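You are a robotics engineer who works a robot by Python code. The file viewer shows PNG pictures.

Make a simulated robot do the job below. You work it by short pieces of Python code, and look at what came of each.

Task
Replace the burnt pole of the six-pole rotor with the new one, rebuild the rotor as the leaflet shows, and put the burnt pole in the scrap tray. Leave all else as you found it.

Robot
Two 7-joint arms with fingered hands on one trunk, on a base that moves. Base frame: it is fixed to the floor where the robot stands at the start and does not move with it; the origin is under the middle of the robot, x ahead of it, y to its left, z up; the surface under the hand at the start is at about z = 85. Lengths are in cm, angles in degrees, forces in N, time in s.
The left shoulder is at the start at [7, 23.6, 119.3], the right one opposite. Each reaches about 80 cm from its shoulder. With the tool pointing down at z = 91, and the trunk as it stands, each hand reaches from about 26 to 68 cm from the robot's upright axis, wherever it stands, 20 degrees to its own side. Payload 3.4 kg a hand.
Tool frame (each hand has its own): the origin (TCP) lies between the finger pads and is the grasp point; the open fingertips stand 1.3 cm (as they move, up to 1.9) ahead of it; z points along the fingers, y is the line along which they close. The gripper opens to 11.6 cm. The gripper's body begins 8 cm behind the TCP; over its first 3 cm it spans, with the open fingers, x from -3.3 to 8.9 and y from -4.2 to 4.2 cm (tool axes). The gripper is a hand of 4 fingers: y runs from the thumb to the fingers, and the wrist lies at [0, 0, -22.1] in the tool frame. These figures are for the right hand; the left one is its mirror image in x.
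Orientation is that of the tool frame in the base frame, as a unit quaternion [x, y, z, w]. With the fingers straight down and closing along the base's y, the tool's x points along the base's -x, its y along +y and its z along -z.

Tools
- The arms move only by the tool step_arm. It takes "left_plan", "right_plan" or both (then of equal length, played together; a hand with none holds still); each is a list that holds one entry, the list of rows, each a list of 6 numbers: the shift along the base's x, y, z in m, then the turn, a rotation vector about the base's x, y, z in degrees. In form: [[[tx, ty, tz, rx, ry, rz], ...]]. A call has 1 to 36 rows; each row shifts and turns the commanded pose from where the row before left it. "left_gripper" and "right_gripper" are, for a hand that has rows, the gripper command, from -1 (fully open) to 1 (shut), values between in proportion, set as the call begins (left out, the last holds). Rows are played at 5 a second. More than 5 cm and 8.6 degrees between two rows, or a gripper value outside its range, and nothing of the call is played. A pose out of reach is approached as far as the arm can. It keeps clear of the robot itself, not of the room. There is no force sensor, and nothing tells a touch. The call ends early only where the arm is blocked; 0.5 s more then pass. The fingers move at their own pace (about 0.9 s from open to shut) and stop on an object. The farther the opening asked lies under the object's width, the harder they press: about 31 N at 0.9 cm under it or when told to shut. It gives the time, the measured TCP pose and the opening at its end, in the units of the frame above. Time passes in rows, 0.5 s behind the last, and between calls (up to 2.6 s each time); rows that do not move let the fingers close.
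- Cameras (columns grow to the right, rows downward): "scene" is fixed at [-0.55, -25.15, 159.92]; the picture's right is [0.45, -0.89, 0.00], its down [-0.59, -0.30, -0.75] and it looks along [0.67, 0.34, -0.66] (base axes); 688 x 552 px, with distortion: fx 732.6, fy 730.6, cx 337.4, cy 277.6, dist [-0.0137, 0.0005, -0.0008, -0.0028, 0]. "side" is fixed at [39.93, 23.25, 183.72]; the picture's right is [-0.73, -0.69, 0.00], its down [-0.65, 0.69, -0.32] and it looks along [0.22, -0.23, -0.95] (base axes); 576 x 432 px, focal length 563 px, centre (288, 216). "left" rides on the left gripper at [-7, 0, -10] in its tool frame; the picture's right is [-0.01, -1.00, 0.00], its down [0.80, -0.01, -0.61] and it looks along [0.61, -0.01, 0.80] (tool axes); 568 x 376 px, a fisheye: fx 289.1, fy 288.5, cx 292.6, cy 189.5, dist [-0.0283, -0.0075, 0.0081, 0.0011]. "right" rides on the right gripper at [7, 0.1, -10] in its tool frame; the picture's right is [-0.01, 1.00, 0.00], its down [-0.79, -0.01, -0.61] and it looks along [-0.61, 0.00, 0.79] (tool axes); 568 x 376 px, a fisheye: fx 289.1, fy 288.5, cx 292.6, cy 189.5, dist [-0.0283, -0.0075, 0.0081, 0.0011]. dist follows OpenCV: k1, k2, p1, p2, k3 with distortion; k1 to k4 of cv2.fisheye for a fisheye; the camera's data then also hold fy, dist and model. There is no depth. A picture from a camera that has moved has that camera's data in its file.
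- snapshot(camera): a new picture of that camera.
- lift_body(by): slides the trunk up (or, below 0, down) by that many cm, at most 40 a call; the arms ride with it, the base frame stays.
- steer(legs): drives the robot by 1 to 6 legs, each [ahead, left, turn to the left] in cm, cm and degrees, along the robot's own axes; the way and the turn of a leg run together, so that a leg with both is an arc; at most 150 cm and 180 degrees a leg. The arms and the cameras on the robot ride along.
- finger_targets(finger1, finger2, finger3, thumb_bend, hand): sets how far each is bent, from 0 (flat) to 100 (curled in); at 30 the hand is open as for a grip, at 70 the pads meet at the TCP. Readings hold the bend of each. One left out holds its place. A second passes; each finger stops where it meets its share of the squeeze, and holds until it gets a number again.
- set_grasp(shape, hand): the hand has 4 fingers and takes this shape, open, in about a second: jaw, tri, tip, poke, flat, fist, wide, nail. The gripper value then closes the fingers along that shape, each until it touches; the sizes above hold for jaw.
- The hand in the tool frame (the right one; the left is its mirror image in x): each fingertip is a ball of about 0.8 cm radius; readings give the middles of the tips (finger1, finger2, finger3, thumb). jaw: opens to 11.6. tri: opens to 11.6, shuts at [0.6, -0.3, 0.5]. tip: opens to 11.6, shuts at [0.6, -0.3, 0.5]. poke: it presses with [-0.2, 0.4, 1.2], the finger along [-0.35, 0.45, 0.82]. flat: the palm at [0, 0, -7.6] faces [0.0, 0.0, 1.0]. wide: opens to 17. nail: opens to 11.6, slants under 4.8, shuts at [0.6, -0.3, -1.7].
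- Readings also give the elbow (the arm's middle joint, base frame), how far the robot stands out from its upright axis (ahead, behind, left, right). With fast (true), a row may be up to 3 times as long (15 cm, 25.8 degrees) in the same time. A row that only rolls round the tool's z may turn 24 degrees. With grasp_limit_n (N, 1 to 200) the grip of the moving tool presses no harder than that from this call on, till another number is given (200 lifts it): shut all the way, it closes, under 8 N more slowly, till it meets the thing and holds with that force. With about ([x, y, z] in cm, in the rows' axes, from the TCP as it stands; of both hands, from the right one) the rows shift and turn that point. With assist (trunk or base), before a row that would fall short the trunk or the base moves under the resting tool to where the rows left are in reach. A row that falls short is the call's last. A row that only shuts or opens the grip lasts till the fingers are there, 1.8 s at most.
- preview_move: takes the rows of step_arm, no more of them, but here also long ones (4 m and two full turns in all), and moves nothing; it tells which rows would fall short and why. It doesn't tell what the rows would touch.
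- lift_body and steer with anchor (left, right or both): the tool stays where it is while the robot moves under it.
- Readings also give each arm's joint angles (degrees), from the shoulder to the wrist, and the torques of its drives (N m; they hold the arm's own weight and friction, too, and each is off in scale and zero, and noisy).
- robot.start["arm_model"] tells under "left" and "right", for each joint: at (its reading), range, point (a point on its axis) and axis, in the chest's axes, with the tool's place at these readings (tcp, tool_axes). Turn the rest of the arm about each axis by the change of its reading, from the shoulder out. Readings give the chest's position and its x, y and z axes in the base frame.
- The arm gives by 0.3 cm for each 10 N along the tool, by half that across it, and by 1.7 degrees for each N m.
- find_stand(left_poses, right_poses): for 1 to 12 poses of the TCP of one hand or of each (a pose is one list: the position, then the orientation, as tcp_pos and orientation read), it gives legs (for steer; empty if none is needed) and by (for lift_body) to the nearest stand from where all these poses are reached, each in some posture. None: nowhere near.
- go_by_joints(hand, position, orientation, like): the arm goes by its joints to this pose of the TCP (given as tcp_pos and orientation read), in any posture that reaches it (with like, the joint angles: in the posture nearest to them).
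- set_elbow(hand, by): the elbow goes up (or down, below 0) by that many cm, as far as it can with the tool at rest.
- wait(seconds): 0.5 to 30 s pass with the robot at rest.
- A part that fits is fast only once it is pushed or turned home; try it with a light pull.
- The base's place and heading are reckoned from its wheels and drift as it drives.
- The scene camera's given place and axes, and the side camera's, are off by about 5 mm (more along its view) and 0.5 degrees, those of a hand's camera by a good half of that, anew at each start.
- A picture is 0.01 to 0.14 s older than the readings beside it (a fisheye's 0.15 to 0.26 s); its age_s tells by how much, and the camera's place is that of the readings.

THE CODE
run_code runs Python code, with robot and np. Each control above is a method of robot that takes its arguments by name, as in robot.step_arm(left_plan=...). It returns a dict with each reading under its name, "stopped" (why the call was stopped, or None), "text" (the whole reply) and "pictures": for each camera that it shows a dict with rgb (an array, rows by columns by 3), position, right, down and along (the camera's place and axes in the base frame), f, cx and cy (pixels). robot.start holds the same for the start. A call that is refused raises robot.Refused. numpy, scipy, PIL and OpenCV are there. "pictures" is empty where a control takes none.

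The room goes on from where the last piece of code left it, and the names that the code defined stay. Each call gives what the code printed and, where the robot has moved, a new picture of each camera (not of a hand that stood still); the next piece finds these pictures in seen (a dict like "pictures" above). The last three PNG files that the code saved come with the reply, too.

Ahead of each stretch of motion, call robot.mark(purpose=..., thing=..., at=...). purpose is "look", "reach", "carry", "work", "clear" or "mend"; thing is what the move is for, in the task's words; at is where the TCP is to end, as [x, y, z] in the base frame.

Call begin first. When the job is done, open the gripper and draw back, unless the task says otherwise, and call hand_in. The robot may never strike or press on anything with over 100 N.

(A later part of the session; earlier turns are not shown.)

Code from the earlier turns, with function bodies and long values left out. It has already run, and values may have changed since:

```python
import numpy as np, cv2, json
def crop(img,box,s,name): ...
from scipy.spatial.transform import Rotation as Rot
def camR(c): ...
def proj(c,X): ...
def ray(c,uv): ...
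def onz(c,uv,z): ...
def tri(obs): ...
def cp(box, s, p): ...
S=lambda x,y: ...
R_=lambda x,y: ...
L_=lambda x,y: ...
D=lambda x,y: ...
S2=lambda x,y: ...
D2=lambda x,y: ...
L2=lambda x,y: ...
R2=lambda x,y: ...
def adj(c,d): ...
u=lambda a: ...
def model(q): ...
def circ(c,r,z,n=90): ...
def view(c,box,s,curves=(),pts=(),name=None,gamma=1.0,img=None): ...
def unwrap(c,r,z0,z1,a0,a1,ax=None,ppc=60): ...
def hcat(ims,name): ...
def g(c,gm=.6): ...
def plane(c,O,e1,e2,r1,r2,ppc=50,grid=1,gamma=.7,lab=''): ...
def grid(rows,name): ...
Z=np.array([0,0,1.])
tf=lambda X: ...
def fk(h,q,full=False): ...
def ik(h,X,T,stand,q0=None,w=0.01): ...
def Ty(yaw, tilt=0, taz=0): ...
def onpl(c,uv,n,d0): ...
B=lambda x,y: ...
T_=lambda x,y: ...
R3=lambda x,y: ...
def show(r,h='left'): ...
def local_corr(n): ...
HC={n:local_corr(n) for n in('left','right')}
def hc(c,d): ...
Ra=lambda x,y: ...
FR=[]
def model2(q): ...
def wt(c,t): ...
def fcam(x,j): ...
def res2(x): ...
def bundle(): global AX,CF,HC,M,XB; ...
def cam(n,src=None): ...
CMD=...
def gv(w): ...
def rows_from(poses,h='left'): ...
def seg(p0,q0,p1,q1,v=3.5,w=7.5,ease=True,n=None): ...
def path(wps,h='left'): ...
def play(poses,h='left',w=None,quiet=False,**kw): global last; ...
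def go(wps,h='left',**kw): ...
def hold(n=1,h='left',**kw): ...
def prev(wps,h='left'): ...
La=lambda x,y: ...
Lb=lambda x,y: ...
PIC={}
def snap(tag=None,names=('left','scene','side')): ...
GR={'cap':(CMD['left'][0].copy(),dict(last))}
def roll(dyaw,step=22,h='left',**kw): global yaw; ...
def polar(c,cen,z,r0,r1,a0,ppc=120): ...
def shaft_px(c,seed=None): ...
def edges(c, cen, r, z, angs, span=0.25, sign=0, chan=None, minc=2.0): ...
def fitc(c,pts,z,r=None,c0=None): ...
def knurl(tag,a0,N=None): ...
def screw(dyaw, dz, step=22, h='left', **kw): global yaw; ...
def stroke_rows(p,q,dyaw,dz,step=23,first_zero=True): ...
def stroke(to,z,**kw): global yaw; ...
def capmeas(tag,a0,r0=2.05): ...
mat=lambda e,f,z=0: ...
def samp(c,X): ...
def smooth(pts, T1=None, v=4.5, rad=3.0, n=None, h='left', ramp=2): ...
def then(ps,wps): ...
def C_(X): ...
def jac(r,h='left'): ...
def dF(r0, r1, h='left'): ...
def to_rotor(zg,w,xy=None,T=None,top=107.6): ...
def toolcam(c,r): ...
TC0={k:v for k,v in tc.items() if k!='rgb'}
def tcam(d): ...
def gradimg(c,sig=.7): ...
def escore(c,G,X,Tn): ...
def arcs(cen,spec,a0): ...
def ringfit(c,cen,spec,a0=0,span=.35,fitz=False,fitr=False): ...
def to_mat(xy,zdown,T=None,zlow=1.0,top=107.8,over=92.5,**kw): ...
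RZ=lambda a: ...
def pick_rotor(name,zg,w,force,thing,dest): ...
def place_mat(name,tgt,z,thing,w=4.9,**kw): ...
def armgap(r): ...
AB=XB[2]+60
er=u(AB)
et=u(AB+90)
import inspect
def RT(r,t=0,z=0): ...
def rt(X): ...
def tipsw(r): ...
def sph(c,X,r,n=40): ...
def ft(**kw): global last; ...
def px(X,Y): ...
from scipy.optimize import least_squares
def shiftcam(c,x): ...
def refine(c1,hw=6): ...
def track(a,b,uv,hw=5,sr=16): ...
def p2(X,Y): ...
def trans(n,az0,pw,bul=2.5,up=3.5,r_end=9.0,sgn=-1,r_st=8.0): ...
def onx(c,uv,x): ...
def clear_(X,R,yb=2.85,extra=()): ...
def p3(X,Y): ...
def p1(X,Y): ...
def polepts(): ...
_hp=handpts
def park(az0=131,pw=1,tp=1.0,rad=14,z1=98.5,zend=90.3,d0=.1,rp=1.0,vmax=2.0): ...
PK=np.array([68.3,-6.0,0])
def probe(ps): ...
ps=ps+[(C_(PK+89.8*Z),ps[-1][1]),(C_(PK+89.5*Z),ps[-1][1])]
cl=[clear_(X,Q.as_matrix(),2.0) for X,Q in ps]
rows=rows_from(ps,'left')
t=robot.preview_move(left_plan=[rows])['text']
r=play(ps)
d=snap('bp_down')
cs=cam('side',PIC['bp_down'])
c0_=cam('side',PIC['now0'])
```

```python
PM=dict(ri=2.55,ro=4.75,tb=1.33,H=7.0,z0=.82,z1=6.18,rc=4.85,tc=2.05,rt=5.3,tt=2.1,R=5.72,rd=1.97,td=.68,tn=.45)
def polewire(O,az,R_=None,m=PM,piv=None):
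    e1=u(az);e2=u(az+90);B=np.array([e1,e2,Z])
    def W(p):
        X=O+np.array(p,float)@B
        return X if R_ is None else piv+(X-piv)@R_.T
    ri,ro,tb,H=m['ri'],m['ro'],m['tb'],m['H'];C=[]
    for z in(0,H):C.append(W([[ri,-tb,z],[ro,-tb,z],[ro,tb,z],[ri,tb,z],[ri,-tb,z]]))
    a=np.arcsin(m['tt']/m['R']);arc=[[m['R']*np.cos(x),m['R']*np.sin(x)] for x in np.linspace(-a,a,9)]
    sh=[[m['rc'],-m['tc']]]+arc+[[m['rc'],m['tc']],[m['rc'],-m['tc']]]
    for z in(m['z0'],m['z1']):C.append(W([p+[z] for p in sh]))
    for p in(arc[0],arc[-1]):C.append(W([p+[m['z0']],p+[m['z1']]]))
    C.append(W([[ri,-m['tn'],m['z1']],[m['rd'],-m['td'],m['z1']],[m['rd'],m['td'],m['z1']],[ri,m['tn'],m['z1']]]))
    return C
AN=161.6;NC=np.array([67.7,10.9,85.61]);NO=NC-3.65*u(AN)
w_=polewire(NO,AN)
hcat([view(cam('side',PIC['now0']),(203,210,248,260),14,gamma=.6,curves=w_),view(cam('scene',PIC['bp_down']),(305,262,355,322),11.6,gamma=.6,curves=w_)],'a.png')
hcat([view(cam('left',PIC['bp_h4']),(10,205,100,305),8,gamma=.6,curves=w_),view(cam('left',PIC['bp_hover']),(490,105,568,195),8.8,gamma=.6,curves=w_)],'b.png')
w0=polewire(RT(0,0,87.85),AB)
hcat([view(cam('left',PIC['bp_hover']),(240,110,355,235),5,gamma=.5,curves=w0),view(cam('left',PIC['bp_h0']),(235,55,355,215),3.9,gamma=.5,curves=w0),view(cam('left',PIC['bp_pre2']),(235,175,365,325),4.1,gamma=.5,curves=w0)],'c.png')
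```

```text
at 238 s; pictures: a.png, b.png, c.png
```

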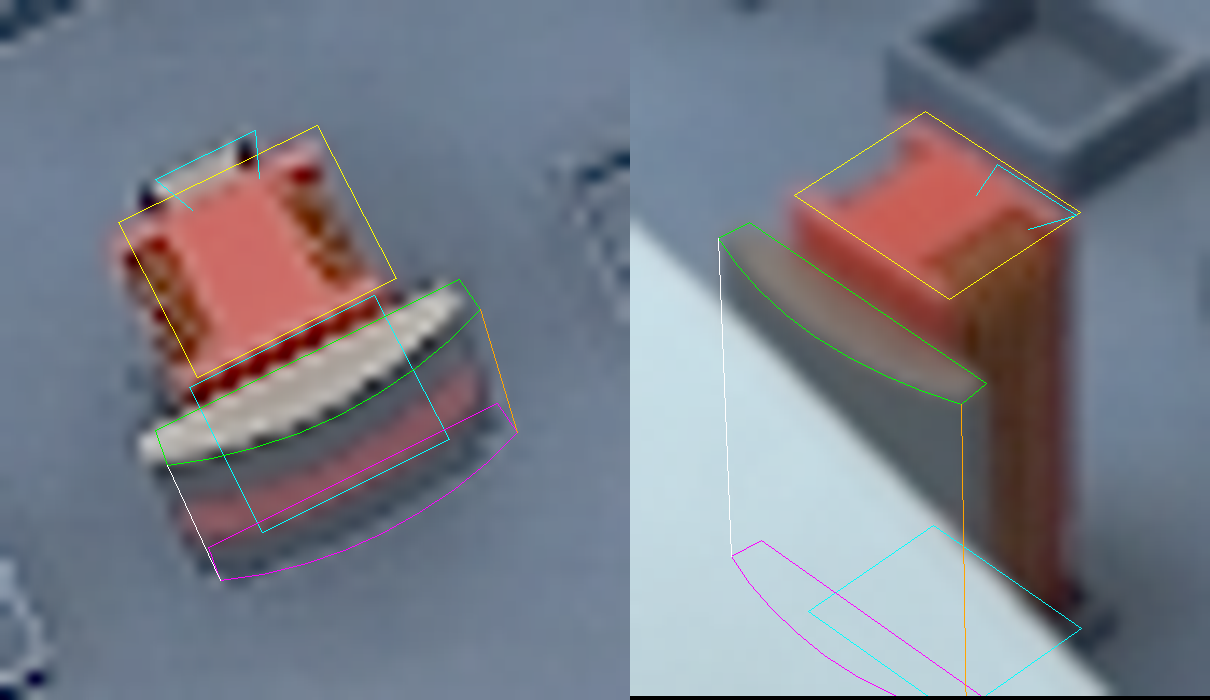

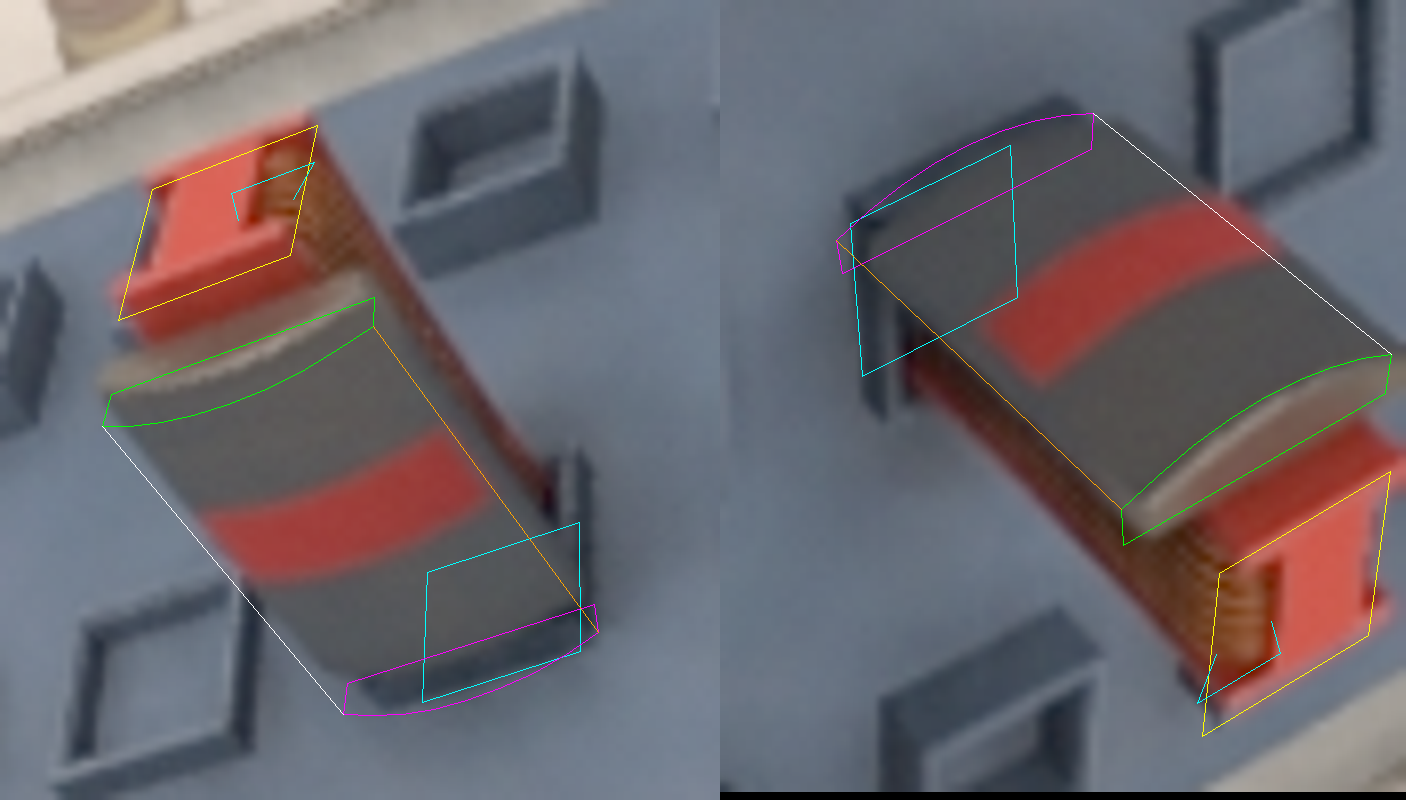

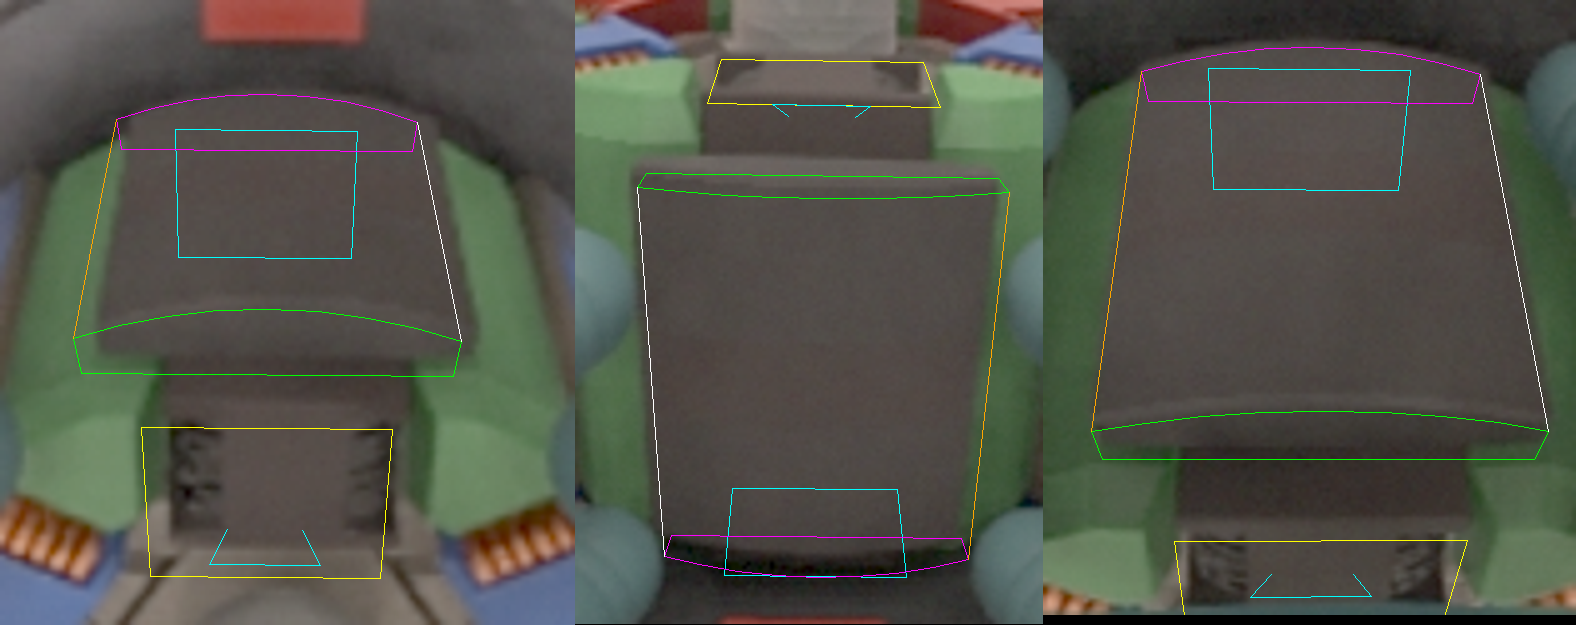

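```python
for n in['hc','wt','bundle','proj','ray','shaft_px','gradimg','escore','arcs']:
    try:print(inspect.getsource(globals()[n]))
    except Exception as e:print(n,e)
print(HC,np.round(XB,3),FR if 'FR' in globals() else None)
print({k:v for k,v in TC0.items() if k!='rgb'})
```

```text
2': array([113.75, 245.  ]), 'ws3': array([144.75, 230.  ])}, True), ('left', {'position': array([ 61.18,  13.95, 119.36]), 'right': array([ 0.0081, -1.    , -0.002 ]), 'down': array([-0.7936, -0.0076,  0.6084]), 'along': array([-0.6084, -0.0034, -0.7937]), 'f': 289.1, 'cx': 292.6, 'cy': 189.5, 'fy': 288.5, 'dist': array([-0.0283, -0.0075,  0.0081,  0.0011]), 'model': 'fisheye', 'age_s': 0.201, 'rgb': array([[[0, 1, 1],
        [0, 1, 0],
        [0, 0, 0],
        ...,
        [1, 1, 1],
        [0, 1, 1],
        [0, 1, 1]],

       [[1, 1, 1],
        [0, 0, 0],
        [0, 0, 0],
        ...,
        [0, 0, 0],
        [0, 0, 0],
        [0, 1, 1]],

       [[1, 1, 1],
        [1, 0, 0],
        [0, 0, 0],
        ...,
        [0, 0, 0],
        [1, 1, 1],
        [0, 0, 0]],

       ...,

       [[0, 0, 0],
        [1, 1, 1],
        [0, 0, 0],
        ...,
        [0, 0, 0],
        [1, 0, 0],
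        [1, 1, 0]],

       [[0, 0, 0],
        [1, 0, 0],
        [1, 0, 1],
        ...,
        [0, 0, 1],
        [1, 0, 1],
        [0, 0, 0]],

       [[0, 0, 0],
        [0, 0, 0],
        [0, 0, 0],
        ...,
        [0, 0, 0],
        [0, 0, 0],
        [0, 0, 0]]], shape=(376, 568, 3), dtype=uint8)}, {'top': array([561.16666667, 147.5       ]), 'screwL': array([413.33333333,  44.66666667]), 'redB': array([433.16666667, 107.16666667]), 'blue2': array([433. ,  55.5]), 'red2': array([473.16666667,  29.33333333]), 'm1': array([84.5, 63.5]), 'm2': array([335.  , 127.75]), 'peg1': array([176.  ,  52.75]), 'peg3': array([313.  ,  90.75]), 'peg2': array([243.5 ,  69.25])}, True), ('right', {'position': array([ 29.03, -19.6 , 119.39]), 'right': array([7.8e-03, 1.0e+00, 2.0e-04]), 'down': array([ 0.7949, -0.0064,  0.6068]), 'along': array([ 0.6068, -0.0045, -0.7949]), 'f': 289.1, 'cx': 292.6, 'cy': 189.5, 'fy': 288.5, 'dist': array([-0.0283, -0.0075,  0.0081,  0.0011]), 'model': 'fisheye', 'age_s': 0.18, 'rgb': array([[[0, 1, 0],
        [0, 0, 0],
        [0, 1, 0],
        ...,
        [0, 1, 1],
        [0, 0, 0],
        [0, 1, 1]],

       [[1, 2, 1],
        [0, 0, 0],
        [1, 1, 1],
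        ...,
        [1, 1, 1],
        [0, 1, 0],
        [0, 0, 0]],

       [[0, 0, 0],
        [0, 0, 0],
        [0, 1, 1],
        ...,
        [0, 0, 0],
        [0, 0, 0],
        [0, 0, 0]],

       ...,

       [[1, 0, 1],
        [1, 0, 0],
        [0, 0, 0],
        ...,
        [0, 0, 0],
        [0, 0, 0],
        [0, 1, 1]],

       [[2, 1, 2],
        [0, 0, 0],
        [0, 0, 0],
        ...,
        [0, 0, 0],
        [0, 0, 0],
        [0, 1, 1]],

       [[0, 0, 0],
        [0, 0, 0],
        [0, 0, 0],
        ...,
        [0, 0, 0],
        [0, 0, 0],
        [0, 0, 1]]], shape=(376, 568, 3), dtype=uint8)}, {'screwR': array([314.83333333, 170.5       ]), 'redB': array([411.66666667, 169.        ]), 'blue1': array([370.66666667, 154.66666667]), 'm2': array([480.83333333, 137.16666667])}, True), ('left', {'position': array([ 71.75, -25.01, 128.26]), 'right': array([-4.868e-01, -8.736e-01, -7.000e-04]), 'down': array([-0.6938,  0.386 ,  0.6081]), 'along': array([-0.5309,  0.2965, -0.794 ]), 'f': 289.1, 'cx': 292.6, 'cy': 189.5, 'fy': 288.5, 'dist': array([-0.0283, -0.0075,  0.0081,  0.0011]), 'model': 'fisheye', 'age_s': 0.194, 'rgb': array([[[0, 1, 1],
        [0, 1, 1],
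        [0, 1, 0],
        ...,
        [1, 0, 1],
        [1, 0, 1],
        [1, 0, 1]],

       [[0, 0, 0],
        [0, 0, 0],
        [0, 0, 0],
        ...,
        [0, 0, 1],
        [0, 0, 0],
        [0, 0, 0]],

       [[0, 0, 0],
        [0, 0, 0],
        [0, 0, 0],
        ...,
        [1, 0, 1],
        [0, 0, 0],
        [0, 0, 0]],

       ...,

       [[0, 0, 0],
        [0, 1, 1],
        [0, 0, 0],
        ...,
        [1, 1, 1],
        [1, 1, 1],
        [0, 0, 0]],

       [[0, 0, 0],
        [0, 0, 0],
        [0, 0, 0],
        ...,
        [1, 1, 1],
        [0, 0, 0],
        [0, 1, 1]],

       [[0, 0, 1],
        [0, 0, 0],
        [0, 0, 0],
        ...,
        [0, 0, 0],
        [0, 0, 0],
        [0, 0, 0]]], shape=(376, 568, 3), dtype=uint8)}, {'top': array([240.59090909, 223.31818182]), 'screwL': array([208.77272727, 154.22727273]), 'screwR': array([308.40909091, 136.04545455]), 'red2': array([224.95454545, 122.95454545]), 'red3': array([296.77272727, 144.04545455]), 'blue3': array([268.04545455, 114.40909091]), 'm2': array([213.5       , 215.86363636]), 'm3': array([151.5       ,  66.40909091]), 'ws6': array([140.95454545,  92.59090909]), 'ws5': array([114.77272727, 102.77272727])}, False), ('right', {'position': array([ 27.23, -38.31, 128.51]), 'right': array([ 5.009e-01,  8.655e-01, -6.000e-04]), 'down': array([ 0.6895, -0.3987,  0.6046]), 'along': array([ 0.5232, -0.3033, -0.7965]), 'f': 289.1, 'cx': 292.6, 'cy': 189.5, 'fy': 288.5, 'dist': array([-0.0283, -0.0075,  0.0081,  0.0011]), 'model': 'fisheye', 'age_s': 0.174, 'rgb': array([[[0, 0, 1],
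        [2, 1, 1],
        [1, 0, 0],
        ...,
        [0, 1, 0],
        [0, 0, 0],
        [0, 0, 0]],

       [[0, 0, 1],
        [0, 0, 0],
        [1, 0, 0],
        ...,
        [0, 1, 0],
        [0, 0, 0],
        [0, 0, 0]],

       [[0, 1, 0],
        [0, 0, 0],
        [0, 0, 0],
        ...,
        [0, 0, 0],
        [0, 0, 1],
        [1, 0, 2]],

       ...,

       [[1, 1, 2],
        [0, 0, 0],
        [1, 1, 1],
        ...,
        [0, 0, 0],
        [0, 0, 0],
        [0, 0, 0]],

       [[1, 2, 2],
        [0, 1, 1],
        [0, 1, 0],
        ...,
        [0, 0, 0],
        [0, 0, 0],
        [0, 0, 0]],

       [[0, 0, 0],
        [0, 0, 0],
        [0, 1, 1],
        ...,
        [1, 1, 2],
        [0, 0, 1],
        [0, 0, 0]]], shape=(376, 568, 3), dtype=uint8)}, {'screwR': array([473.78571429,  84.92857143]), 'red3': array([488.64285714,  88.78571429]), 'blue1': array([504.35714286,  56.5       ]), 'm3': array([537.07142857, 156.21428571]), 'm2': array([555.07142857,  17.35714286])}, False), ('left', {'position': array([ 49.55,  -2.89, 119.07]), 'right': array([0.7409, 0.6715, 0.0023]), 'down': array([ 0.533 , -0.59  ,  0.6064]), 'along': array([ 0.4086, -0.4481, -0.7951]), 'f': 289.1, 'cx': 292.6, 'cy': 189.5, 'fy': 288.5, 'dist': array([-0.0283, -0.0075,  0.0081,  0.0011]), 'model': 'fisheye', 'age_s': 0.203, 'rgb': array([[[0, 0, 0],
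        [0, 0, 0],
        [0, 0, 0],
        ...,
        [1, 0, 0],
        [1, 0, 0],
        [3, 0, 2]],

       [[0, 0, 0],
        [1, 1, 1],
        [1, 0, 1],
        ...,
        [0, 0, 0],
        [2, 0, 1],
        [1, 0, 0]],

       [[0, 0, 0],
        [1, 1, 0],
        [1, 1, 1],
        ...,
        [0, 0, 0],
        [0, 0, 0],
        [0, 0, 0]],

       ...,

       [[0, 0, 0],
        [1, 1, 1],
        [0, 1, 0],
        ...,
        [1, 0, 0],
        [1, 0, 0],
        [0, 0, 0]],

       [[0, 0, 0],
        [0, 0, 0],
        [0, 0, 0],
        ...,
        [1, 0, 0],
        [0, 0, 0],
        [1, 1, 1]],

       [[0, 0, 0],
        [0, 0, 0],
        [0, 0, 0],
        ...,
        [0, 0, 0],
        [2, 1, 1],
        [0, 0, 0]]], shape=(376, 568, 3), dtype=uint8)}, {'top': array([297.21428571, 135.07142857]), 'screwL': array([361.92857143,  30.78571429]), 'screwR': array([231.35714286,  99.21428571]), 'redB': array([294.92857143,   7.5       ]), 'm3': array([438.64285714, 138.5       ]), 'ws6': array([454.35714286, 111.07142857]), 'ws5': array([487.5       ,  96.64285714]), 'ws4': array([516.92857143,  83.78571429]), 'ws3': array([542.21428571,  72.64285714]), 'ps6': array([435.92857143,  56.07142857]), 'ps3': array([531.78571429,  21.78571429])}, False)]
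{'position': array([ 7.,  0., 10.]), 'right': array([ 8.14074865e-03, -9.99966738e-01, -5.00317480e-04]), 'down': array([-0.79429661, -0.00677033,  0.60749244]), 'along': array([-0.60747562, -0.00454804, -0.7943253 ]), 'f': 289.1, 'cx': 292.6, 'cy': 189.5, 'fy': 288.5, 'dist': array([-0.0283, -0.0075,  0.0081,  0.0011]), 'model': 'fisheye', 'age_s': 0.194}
at 238 s; pictures: none, as the robot has not moved
```

```python
def PX(box,s,L): return [(box[0]+x/s-.5,box[1]+y/s-.5) for x,y in L]
OB={}
def add(tag,box,s,sg,**kw):
    for k,L in kw.items():
        for uv,si in zip(PX(box,s,L),(sg,-sg)): OB.setdefault(tag,[]).append((k,si,np.array(uv)))
add('bp_hover',(170,100),4.5,1,sb=[(436,149),(709,152)],st=[(404,343),(745,343)],ch=[(408,363),(739,366)],bo=[(463,405),(680,407)],bi=[(471,540),(672,541)],mo=[(497,8),(646,9)],mi=[(499,80),(643,83)])
add('bp_pre',(200,110),6,1,sb=[(368,300),(803,302)],st=[(310,662),(877,660)],ch=[(322,703),(868,700)],bo=[(413,785),(770,785)],bi=[(428,963),(750,962)],mo=[(472,72),(706,73)],mi=[(474,187),(702,189)])
add('bp_pre2',(205,130),4.2,1,sb=[(222,262),(583,265)],st=[(178,612),(647,614)],ch=[(190,641),(637,641)],bo=[(260,724),(565,724)],mo=[(309,77),(502,78)],mi=[(311,169),(499,171)])
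add('bp_h0',(190,90),5.4,-1,sb=[(357,546),(778,548)],mi=[(444,667),(675,669)],mo=[(439,765),(680,768)])
add('bp_h0',(235,55),10,-1,st=[(143,443),(1083,462)],ch=[(160,405),(1063,425)],bo=[(322,240),(918,250)],bi=[(363,140),(885,147)])
add('bp_h1',(205,50),4.4,-1,st=[(192,246),(626,253)],bo=[(272,146),(546,150)],bi=[(290,98),(532,101)],mi=[(304,764),(497,767)])
add('pl_pre',(190,30),3.6,1,ch=[(226,52),(557,56)],st=[(224,33),(560,37)],bo=[(280,63),(502,66)])
add('bp_h4',(185,50),3.6,-1,mi=[(346,898),(457,900)],mo=[(342,950),(460,953)])
for t in PIC:
    if t.startswith('cap_') and t[4] in 'tuvwxy' and 'left' in PIC[t]:
        try:
            uv,rad=shaft_px(cam('left',PIC[t]));OB.setdefault(t,[]).append(('top',0,np.array(uv)))
        except Exception as e: print(t,e)
tags=list(OB);names=['ax','ay','az','zb','ri','ro','tb','H','z0','z1','rc','tc','rt','tt','mi','mo','mt','ztop','dr','dt']
x0=np.array([54.45,-8.12,AB,87.85,2.55,4.75,1.33,7.0,.82,6.18,4.85,2.05,5.3,2.1,6.2,7.3,1.1,104.59,0,0])
def mpt(P_,k,sg):
    r_,t_,z_={'sb':(P_['rt'],P_['tt'],P_['z0']),'st':(P_['rt'],P_['tt'],P_['z1']),'ch':(P_['rc'],P_['tc'],P_['z1']),'bo':(P_['ro'],P_['tb'],P_['H']),'bi':(P_['ri'],P_['tb'],P_['H']),'mi':(P_['mi'],P_['mt'],.03),'mo':(P_['mo'],P_['mt'],.03),'top':(0,0,P_['ztop']-P_['zb'])}[k]
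    return np.array([P_['ax'],P_['ay'],P_['zb']+z_])+r_*u(P_['az'])+sg*t_*u(P_['az']+90)
def resid(x,full=False):
    P_=dict(zip(names,x));h=x[20:26];o=[];e={}
    for i,t in enumerate(tags):
        v=x[26+6*i:32+6*i];c=shiftcam(hc(PIC[t]['left'],h),np.r_[v[:3],np.radians(v[3:])])
        d=np.array([proj(c,mpt(P_,k,sg))[0]-uv for k,sg,uv in OB[t]]);e[t]=(np.abs(d).mean().round(2),v.round(2))
        o+=list(d.ravel()/.6)+list(v[:3]/.07)+list(v[3:]/.15)
    o+=list((h[:3]-HC0[:3])/.25)+list((h[3:]-HC0[3:])/.35)+[P_['dr'],P_['dt'],(P_['z0']+P_['z1']-P_['H'])/.03]
    return e if full else np.array(o)
HC0=HC['left'].copy()
S=least_squares(resid,np.r_[x0,HC0,np.zeros(6*len(tags))],loss='soft_l1')
print(dict(zip(names,S.x[:20].round(2).tolist())));print('HC',S.x[20:26].round(3))
for t,v in resid(S.x,True).items():print(t,v)
cov=np.linalg.inv(S.jac.T@S.jac);print(np.sqrt(np.diag(cov))[:26].round(2))
```

```text
{'ax': 54.49, 'ay': -8.09, 'az': 131.58, 'zb': 88.06, 'ri': 2.8, 'ro': 4.92, 'tb': 1.3, 'H': 6.88, 'z0': 0.87, 'z1': 6.02, 'rc': 4.93, 'tc': 2.05, 'rt': 5.3, 'tt': 2.09, 'mi': 6.1, 'mo': 7.37, 'mt': 1.12, 'ztop': 104.87, 'dr': -0.0, 'dt': -0.0}
HC [-0.159  0.208 -0.145 -0.012 -0.137 -0.018]
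bp_hover (np.float64(0.33), array([-0.1 , -0.06,  0.02, -0.16,  0.01, -0.11]))
bp_pre (np.float64(0.28), array([-0.  , -0.04,  0.  ,  0.04, -0.03, -0.15]))
bp_pre2 (np.float64(0.44), array([ 0.05, -0.03, -0.06,  0.05, -0.03, -0.04]))
bp_h0 (np.float64(0.5), array([ 0.  , -0.05,  0.  , -0.28,  0.1 ,  0.05]))
bp_h1 (np.float64(0.33), array([-0.05,  0.04,  0.01, -0.01,  0.01,  0.01]))
pl_pre (np.float64(0.53), array([-0.1 , -0.  ,  0.01, -0.01,  0.08, -0.02]))
bp_h4 (np.float64(0.27), array([-0.02, -0.  ,  0.01, -0.01,  0.02, -0.  ]))
cap_t0 (np.float64(0.18), array([-0.1 ,  0.08, -0.09,  0.07,  0.07, -0.  ]))
cap_t1 (np.float64(0.02), array([-0.  , -0.01,  0.  , -0.01,  0.  , -0.01]))
cap_w1 (np.float64(0.06), array([ 0.  ,  0.03,  0.01,  0.02, -0.  ,  0.01]))
cap_t2 (np.float64(0.05), array([ 0.01,  0.02,  0.01,  0.02, -0.01,  0.01]))
cap_t3 (np.float64(0.12), array([-0.04,  0.05, -0.04,  0.04,  0.05,  0.01]))
cap_u0 (np.float64(0.05), array([-0.02,  0.03, -0.  ,  0.02,  0.01,  0.02]))
cap_u1 (np.float64(0.13), array([ 0.07,  0.04,  0.06,  0.05, -0.06, -0.  ]))
cap_v0 (np.float64(0.04), array([ 0.02,  0.01,  0.02,  0.02, -0.02, -0.  ]))
cap_v1 (np.float64(0.09), array([ 0.03, -0.05, -0.01, -0.03, -0.02, -0.03]))
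cap_v2 (np.float64(0.05), array([-0.  ,  0.02,  0.01,  0.02, -0.  ,  0.01]))
cap_v3 (np.float64(0.06), array([ 0.02,  0.02,  0.02,  0.02, -0.02, -0.  ]))
cap_x0 (np.float64(0.03), array([-0.01,  0.  ,  0.01,  0.  ,  0.02,  0.  ]))
cap_x1 (np.float64(0.12), array([ 0.06, -0.04,  0.01, -0.04, -0.03,  0.03]))
cap_x2 (np.float64(0.05), array([ 0.01,  0.03, -0.  ,  0.02, -0.  ,  0.01]))
cap_y0 (np.float64(0.13), array([ 0.06, -0.03,  0.02, -0.02, -0.05, -0.03]))
cap_y1 (np.float64(0.1), array([-0.05, -0.03, -0.04, -0.03,  0.05, -0.  ]))
cap_y2 (np.float64(0.14), array([ 0.06, -0.04, -0.05, -0.05, -0.06, -0.01]))
cap_y3 (np.float64(0.1), array([ 0.04,  0.01,  0.02,  0.01, -0.04,  0.01]))
[0.03 0.03 0.27 0.25 0.23 0.22 0.02 0.1  0.04 0.08 0.22 0.02 0.22 0.02
 0.22 0.21 0.02 0.12 1.   1.   0.04 0.08 0.27 0.2  0.18 0.16]
at 238 s; pictures: none, as the robot has not moved
```

```python
HC2=S.x[20:26].copy()
def cam2(d): return hc(d['left'],HC2)
PM.update(ri=2.8,ro=4.92,tb=1.3,H=6.88,z0=.87,z1=6.02,rc=4.93,tc=2.05,rt=5.3,tt=2.09,R=5.7,rd=2.2)
AX2=np.array([54.49,-8.09,88.06]);AB2=131.6
def ppt(O,az,k,sg,R_=None,piv=None,m=PM):
    r_,t_,z_={'sb':(m['rt'],m['tt'],m['z0']),'st':(m['rt'],m['tt'],m['z1']),'ch':(m['rc'],m['tc'],m['z1']),'bo':(m['ro'],m['tb'],m['H']),'bi':(m['ri'],m['tb'],m['H'])}[k]
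    X=O+r_*u(az)+sg*t_*u(az+90)+z_*Z
    return X if R_ is None else piv+R_@(X-piv)
ob=[]
def ad(c,box,s,k,sg,xy,wt_=1): ob.append((c,k,sg,np.array(PX(box,s,[xy])[0]),wt_))
c=cam2(PIC['bp_h4']);b=(10,205)
ad(c,b,8,'st',-1,(100,392));ad(c,b,8,'st',1,(368,298));ad(c,b,8,'bo',-1,(112,292));ad(c,b,8,'bo',1,(283,226));ad(c,b,8,'bi',1,(308,112));ad(c,b,8,'bi',-1,(143,175));ad(c,b,8,'sb',1,(578,603));ad(c,b,8,'sb',-1,(330,672))
c=cam2(PIC['bp_hover']);b=(490,105)
ad(c,b,8.8,'st',1,(1137-720,507));ad(c,b,8.8,'bi',1,(1222-720,715));ad(c,b,8.8,'bi',-1,(1398-720,612));ad(c,b,8.8,'sb',1,(865-720,240));ad(c,b,8.8,'sb',-1,(1112-720,117))
c=cam('side',PIC['now0']);b=(203,210)
ad(c,b,14,'bi',-1,(103,235),1);ad(c,b,14,'bi',1,(312,135),1);ad(c,b,14,'st',-1,(148,465),1);ad(c,b,14,'st',1,(468,305),1)
f=lambda x:np.concatenate([(proj(c,ppt(x[:3],x[3],k,sg))[0]-uv)*w_ for c,k,sg,uv,w_ in ob])
s_=least_squares(f,np.r_[NO[:2],85.8,AN],loss='soft_l1');print(s_.x.round(2),s_.fun.round(1))
NO=s_.x[:3].copy();AN=s_.x[3]
print('bobbin centre',(NO+3.86*u(AN)).round(2))
tgN=NO*[1,1,0]+6.05*u(AN)
hv=C_(tgN+95.3*Z)
ps=smooth([CMD['left'][0]+[0,1,5.5],hv+[0.6,-3.5,1.2],hv],Ty(161.6),rad=[3,2.5])
print([clear_(X,Q.as_matrix())['newp'] for X,Q in ps],robot.preview_move(left_plan=[rows_from(ps,'left')])['text'])
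```

```text
[ 71.29   9.85  85.9  161.58] [-0.5  0.4 -0.4 -0.2 -0.2  0.7 -0.7  1.  -0.3 -0.3  0.1 -0.2  0.2 -0.9
 -0.5  0.6 -0.2 -0.3 -0.1 -0.1 -1.7  0.4 -0.6  0.8  0.3  0.4  0.8 -0.1
 -0.2  0.2  0.4 -0.4 -0.2 -0. ]
bobbin centre [67.63 11.07 85.9 ]
[np.float64(8.1), np.float64(8.2), np.float64(5.6), np.float64(2.5), np.float64(1.9), np.float64(1.4), np.float64(0.9)] every row is in reach
left fingertips at the last pose, as now bent (base frame): [[63.3, 10.7, 94.8], [66.9, 9.5, 94.8], [68.0, 12.5, 94.9], [64.4, 13.7, 94.8]]
at 238 s; pictures: scene, side
```

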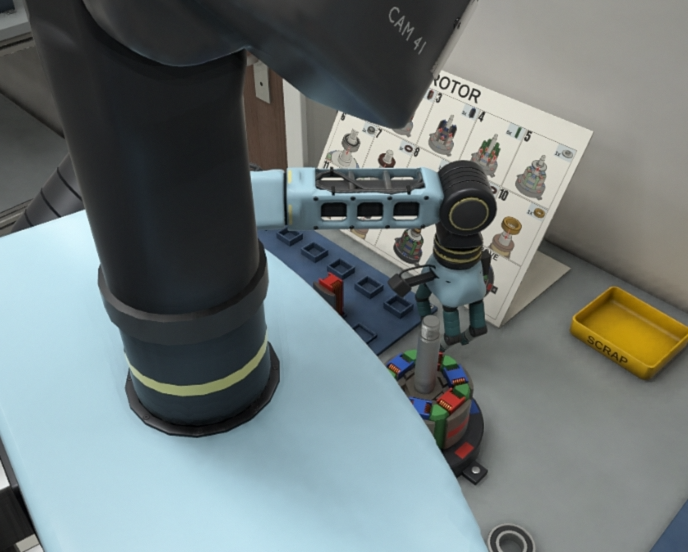

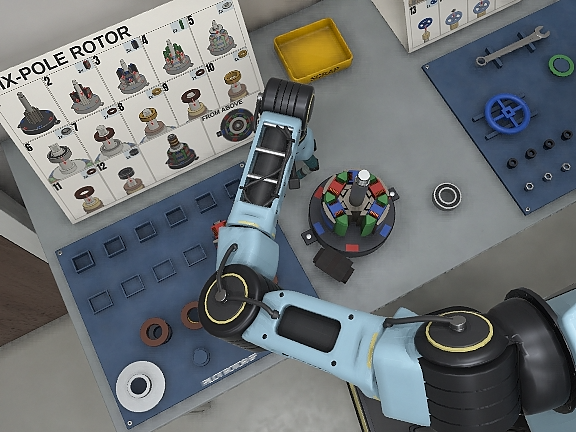

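```python
robot.mark(purpose='reach',thing='new pole',at=list((tgN+92.6*Z).round(1)))
r=play(ps,w=4.3,grasp_limit_n=200)
d=snap('np_hover');c=cam2(d)
view(c,(215,100,385,270),6,gamma=.6,curves=polewire(NO,AN),name='a.png')
view(c,(215,100,385,270),6,gamma=.6,name='b.png')
```

```text
#111 cmd [65.6  11.63 94.87] err [ 0.03 -0.03  0.51] [-0.24 -0.08 -0.24]
t 240.4 stop None pos [65.63, 11.6, 95.38] ori [0.987, -0.162, 0.001, 0.002] w 4.27
  tips [[-1.86, 2.97, 0.49], [1.88, 2.82, 0.51], [1.85, -3.11, 0.5], [-1.87, -3.03, 0.46]] bend [55.0, 55.0, 55.0, 55.0]
  q [19.2, 90.0, -38.1, 111.3, 83.0, -72.1, -56.6] tau [8.9, 6.38, 7.48, 1.42, 0.29, -0.02, 0.07] chest [11.99, -6.86, 128.01] base [11.69, -6.7, -29.6]
at 240 s; pictures: scene, left, side, a.png, b.png
```

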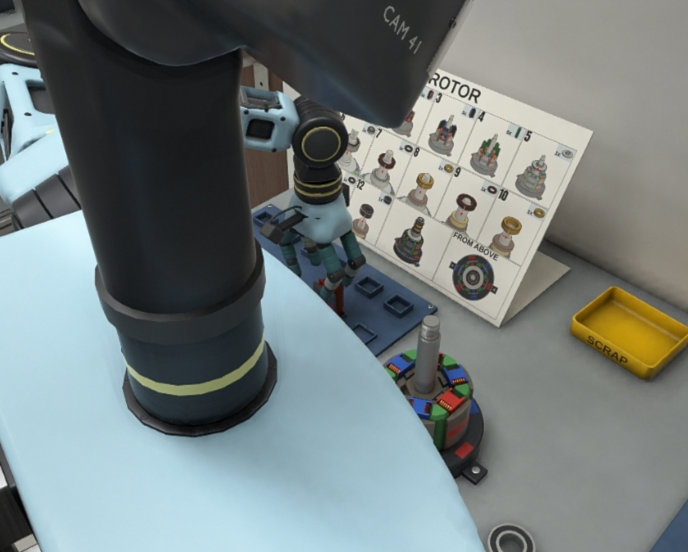

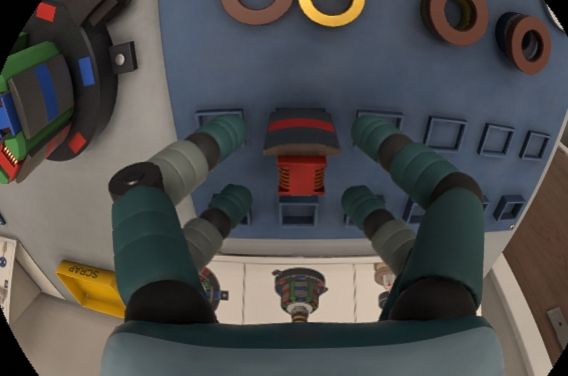

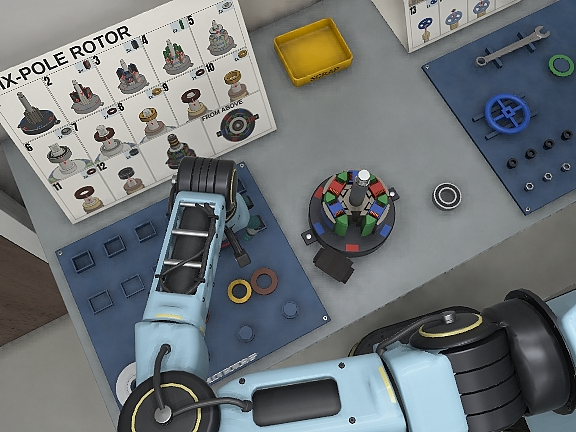

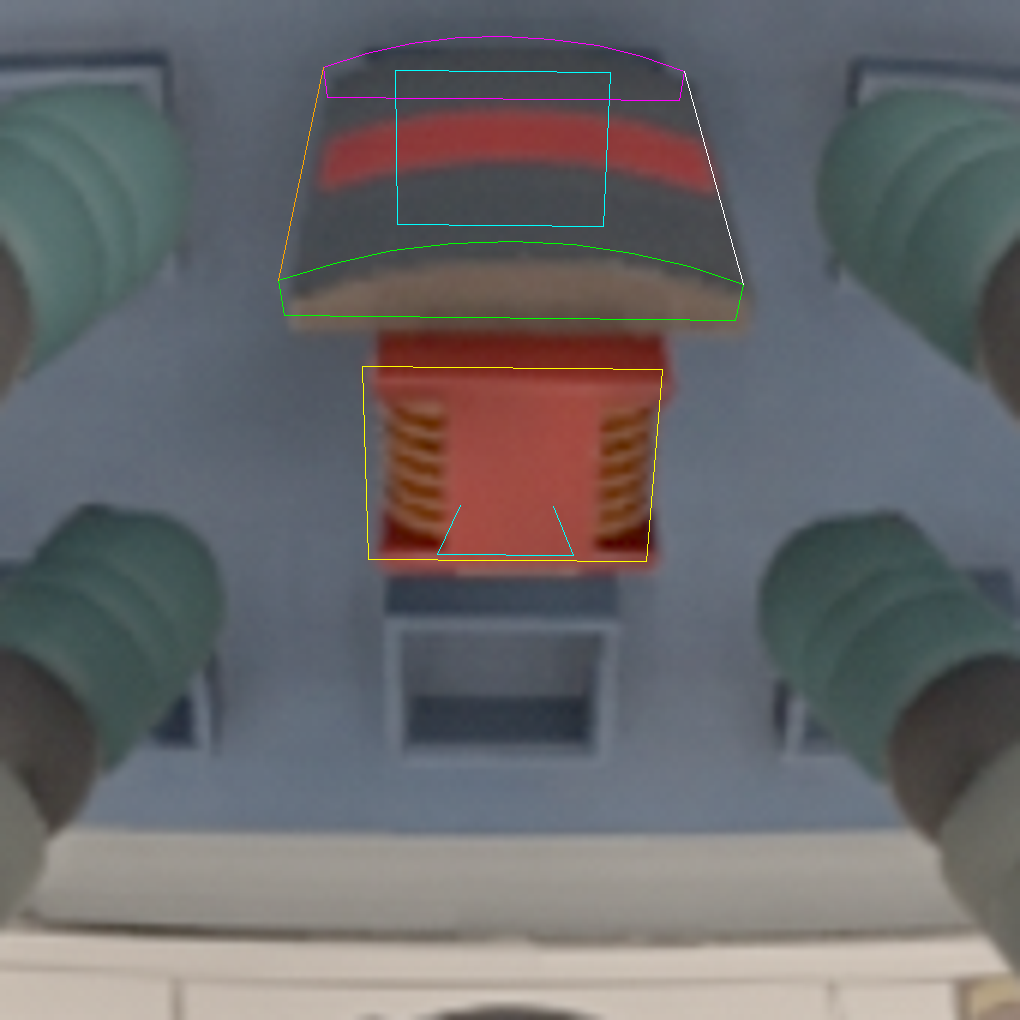

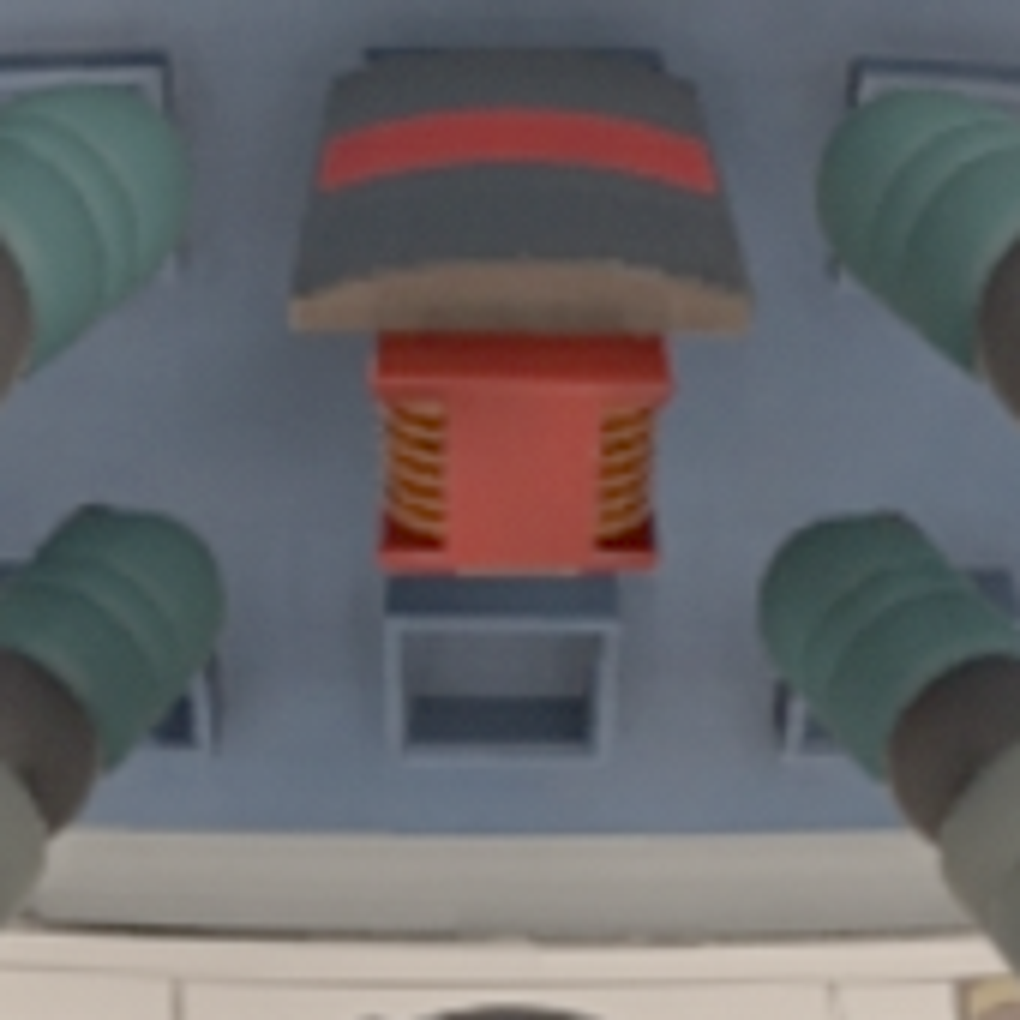

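```python
def fitpole(c,obs,O0,az0,fitz=True,zsig=.1):
    def f(x):
        return np.r_[np.concatenate([proj(c,ppt(x[:3],x[3],k,sg))[0]-uv for k,sg,uv in obs])/.5,(x[2]-O0[2])/zsig]
    s=least_squares(f,np.r_[O0,az0],loss='soft_l1');return s.x,s.fun.round(1)
def mk(box,s,sg=1,**kw):
    return [(k,si,np.array(uv)) for k,L in kw.items() for uv,si in zip(PX(box,s,L),(sg,-sg))]
o_=mk((215,100),6,sb=[(335,78),(695,84)],st=[(291,298),(752,298)],ch=[(294,331),(745,333)],bo=[(372,380),(674,381)],bi=[(380,570),(658,569)])
x,e=fitpole(c,o_,NO,AN);print(x.round(2),e)
NO2=x[:3];AN2=x[3];pin=NO2+4.15*u(AN2)
R=Rot.from_quat(last['left_orientation']).as_matrix();tcp=np.array(last['left_tcp_pos'])
print('pinch point in tool frame',(R.T@(pin+5.98*Z-tcp)).round(2),'hand yaw',np.degrees(np.arctan2(-R[1,0],-R[0,0])).round(2))
want=pin+5.98*Z-R@np.array([1.9,0,.72])
dlt=want-tcp;print('delta',dlt.round(2))
dy=np.clip(AN2-np.degrees(np.arctan2(-R[1,0],-R[0,0])),-1.5,1.5)*.7
r0=last
r=go([(CMD['left'][0]+dlt*[1,1,.25],RZ(dy)*CMD['left'][1] if isinstance(RZ(dy),Rot) else RZ(dy)@CMD['left'][1].as_matrix(),dict(n=1,ease=False)),(CMD['left'][0]+dlt,None,dict(n=2,ease=False))]);print(dF(r0,r))
d=snap('np_pre');c=cam2(d)
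view(c,(215,110,385,280),6,gamma=.6,curves=polewire(NO2,AN2),name='a.png')
```

```text
[ 71.47   9.92  85.89 161.85] [-0.9  0.6 -0.9 -0.5 -0.2 -1.2  0.3 -0.2  1.  -0.4  0.  -0.2  0.7  0.1
 -0.4  0.3  0.4  0.4 -0.3  1.1 -0.1]
pinch point in tool frame [ 1.91 -0.25  3.51] hand yaw 161.36
delta [ 0.09  0.22 -2.79]
#112 cmd [65.7  11.85 92.08] err [-0.02 -0.02  0.47] [-0.36 -0.06 -0.  ]
t 241.4 stop None pos [65.68, 11.83, 92.55] ori [0.988, -0.157, 0.001, 0.003] w 4.27
  tips [[-1.86, 2.97, 0.49], [1.88, 2.82, 0.51], [1.85, -3.11, 0.5], [-1.87, -3.03, 0.46]] bend [55.0, 55.0, 55.0, 55.0]
  q [17.6, 86.8, -39.6, 108.4, 79.8, -70.0, -56.7] tau [9.05, 6.02, 8.01, 1.63, 0.26, -0.11, 0.14] chest [12.0, -6.86, 128.02] base [11.69, -6.7, -29.6]
[-0.3 -0.1  1. ]
at 241 s; pictures: scene, left, side, a.png
```

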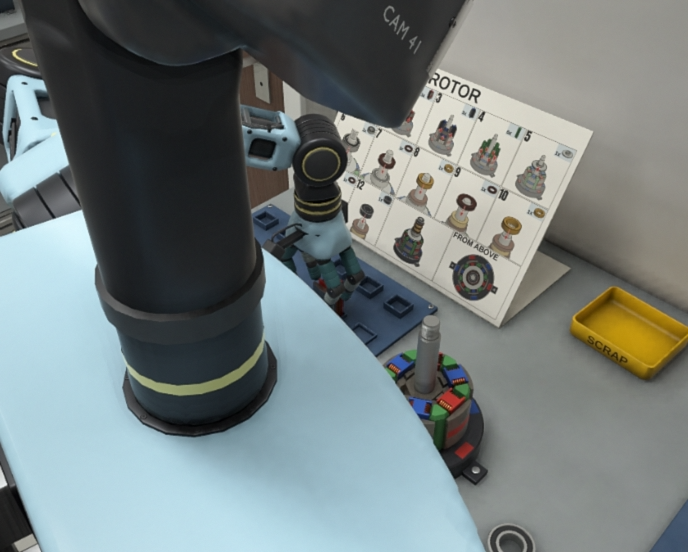

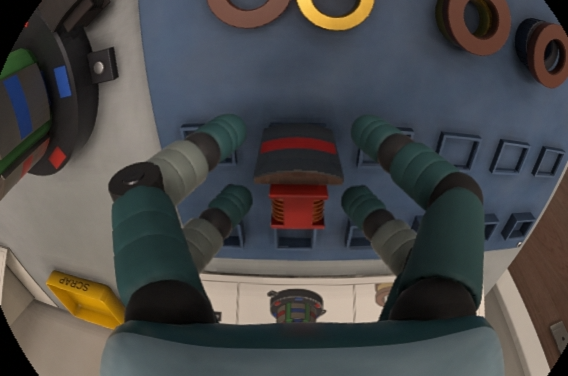

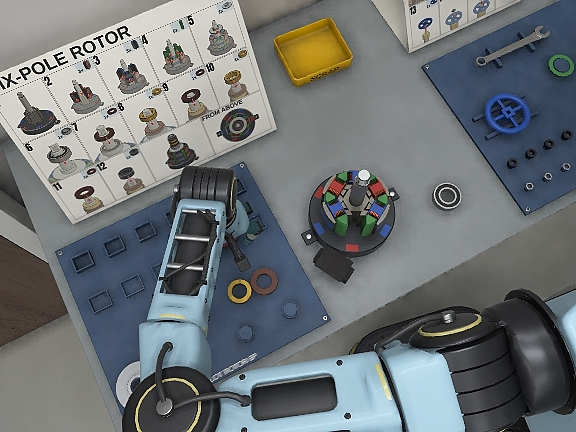

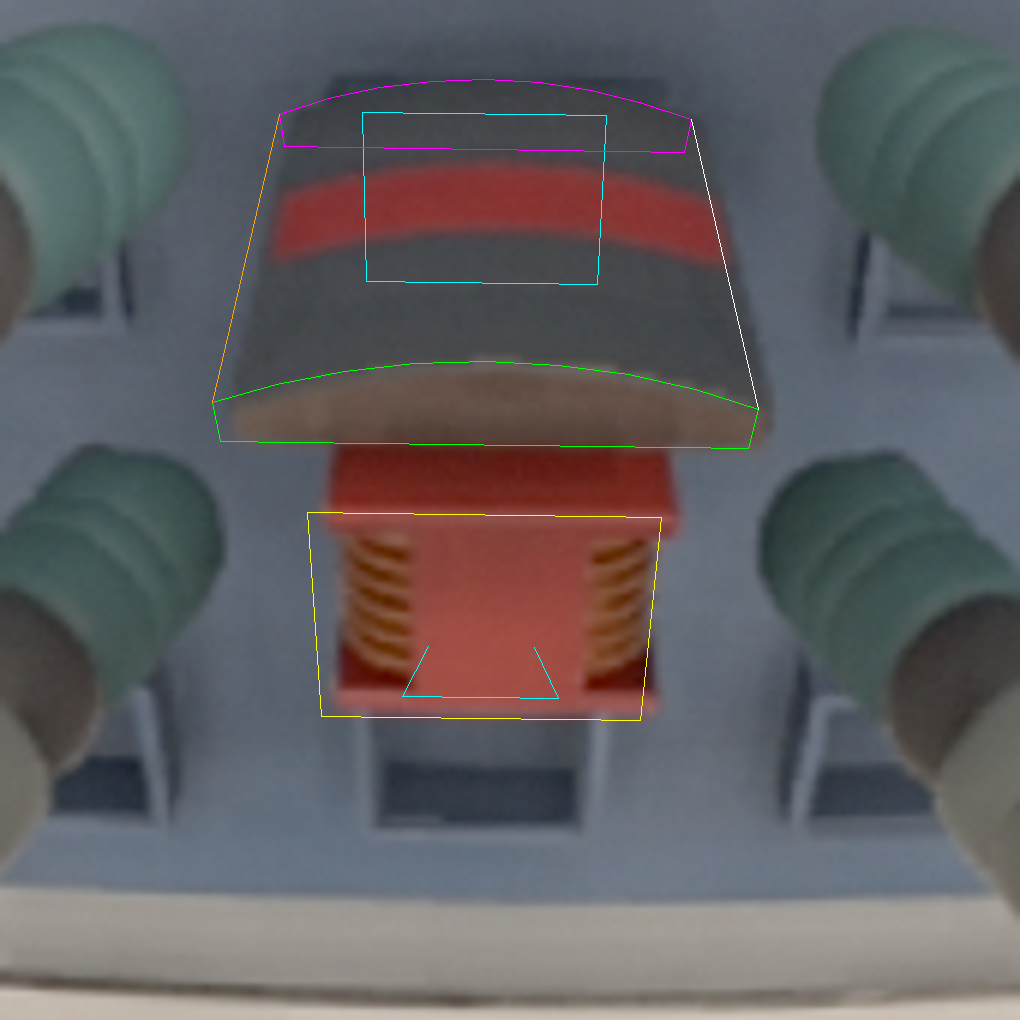

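```python
r0=last
r=ft(finger2=75,finger3=75);print(dF(r0,r))
d0=snap('np_grip');GR['np']=(CMD['left'][0].copy(),dict(last))
view(cam2(d0),(215,110,385,280),6,gamma=.6,name='a.png')
```

```text
t 242.3 stop None pos [65.7, 11.83, 92.55] ori [0.988, -0.156, 0.001, 0.002] w 4.39
  tips [[-1.86, 2.97, 0.49], [1.87, 1.78, 0.45], [1.89, -1.93, 0.51], [-1.87, -3.03, 0.46]] bend [55.0, 63.0, 62.0, 55.0]
  q [17.6, 86.8, -39.6, 108.4, 79.7, -70.0, -56.6] tau [8.35, 6.01, 7.5, 2.02, 0.49, 0.12, 0.09] chest [12.0, -6.85, 128.01] base [11.69, -6.7, -29.6]
[-0.1 -0.8 -1.5]
at 242 s; pictures: scene, side, a.png
```

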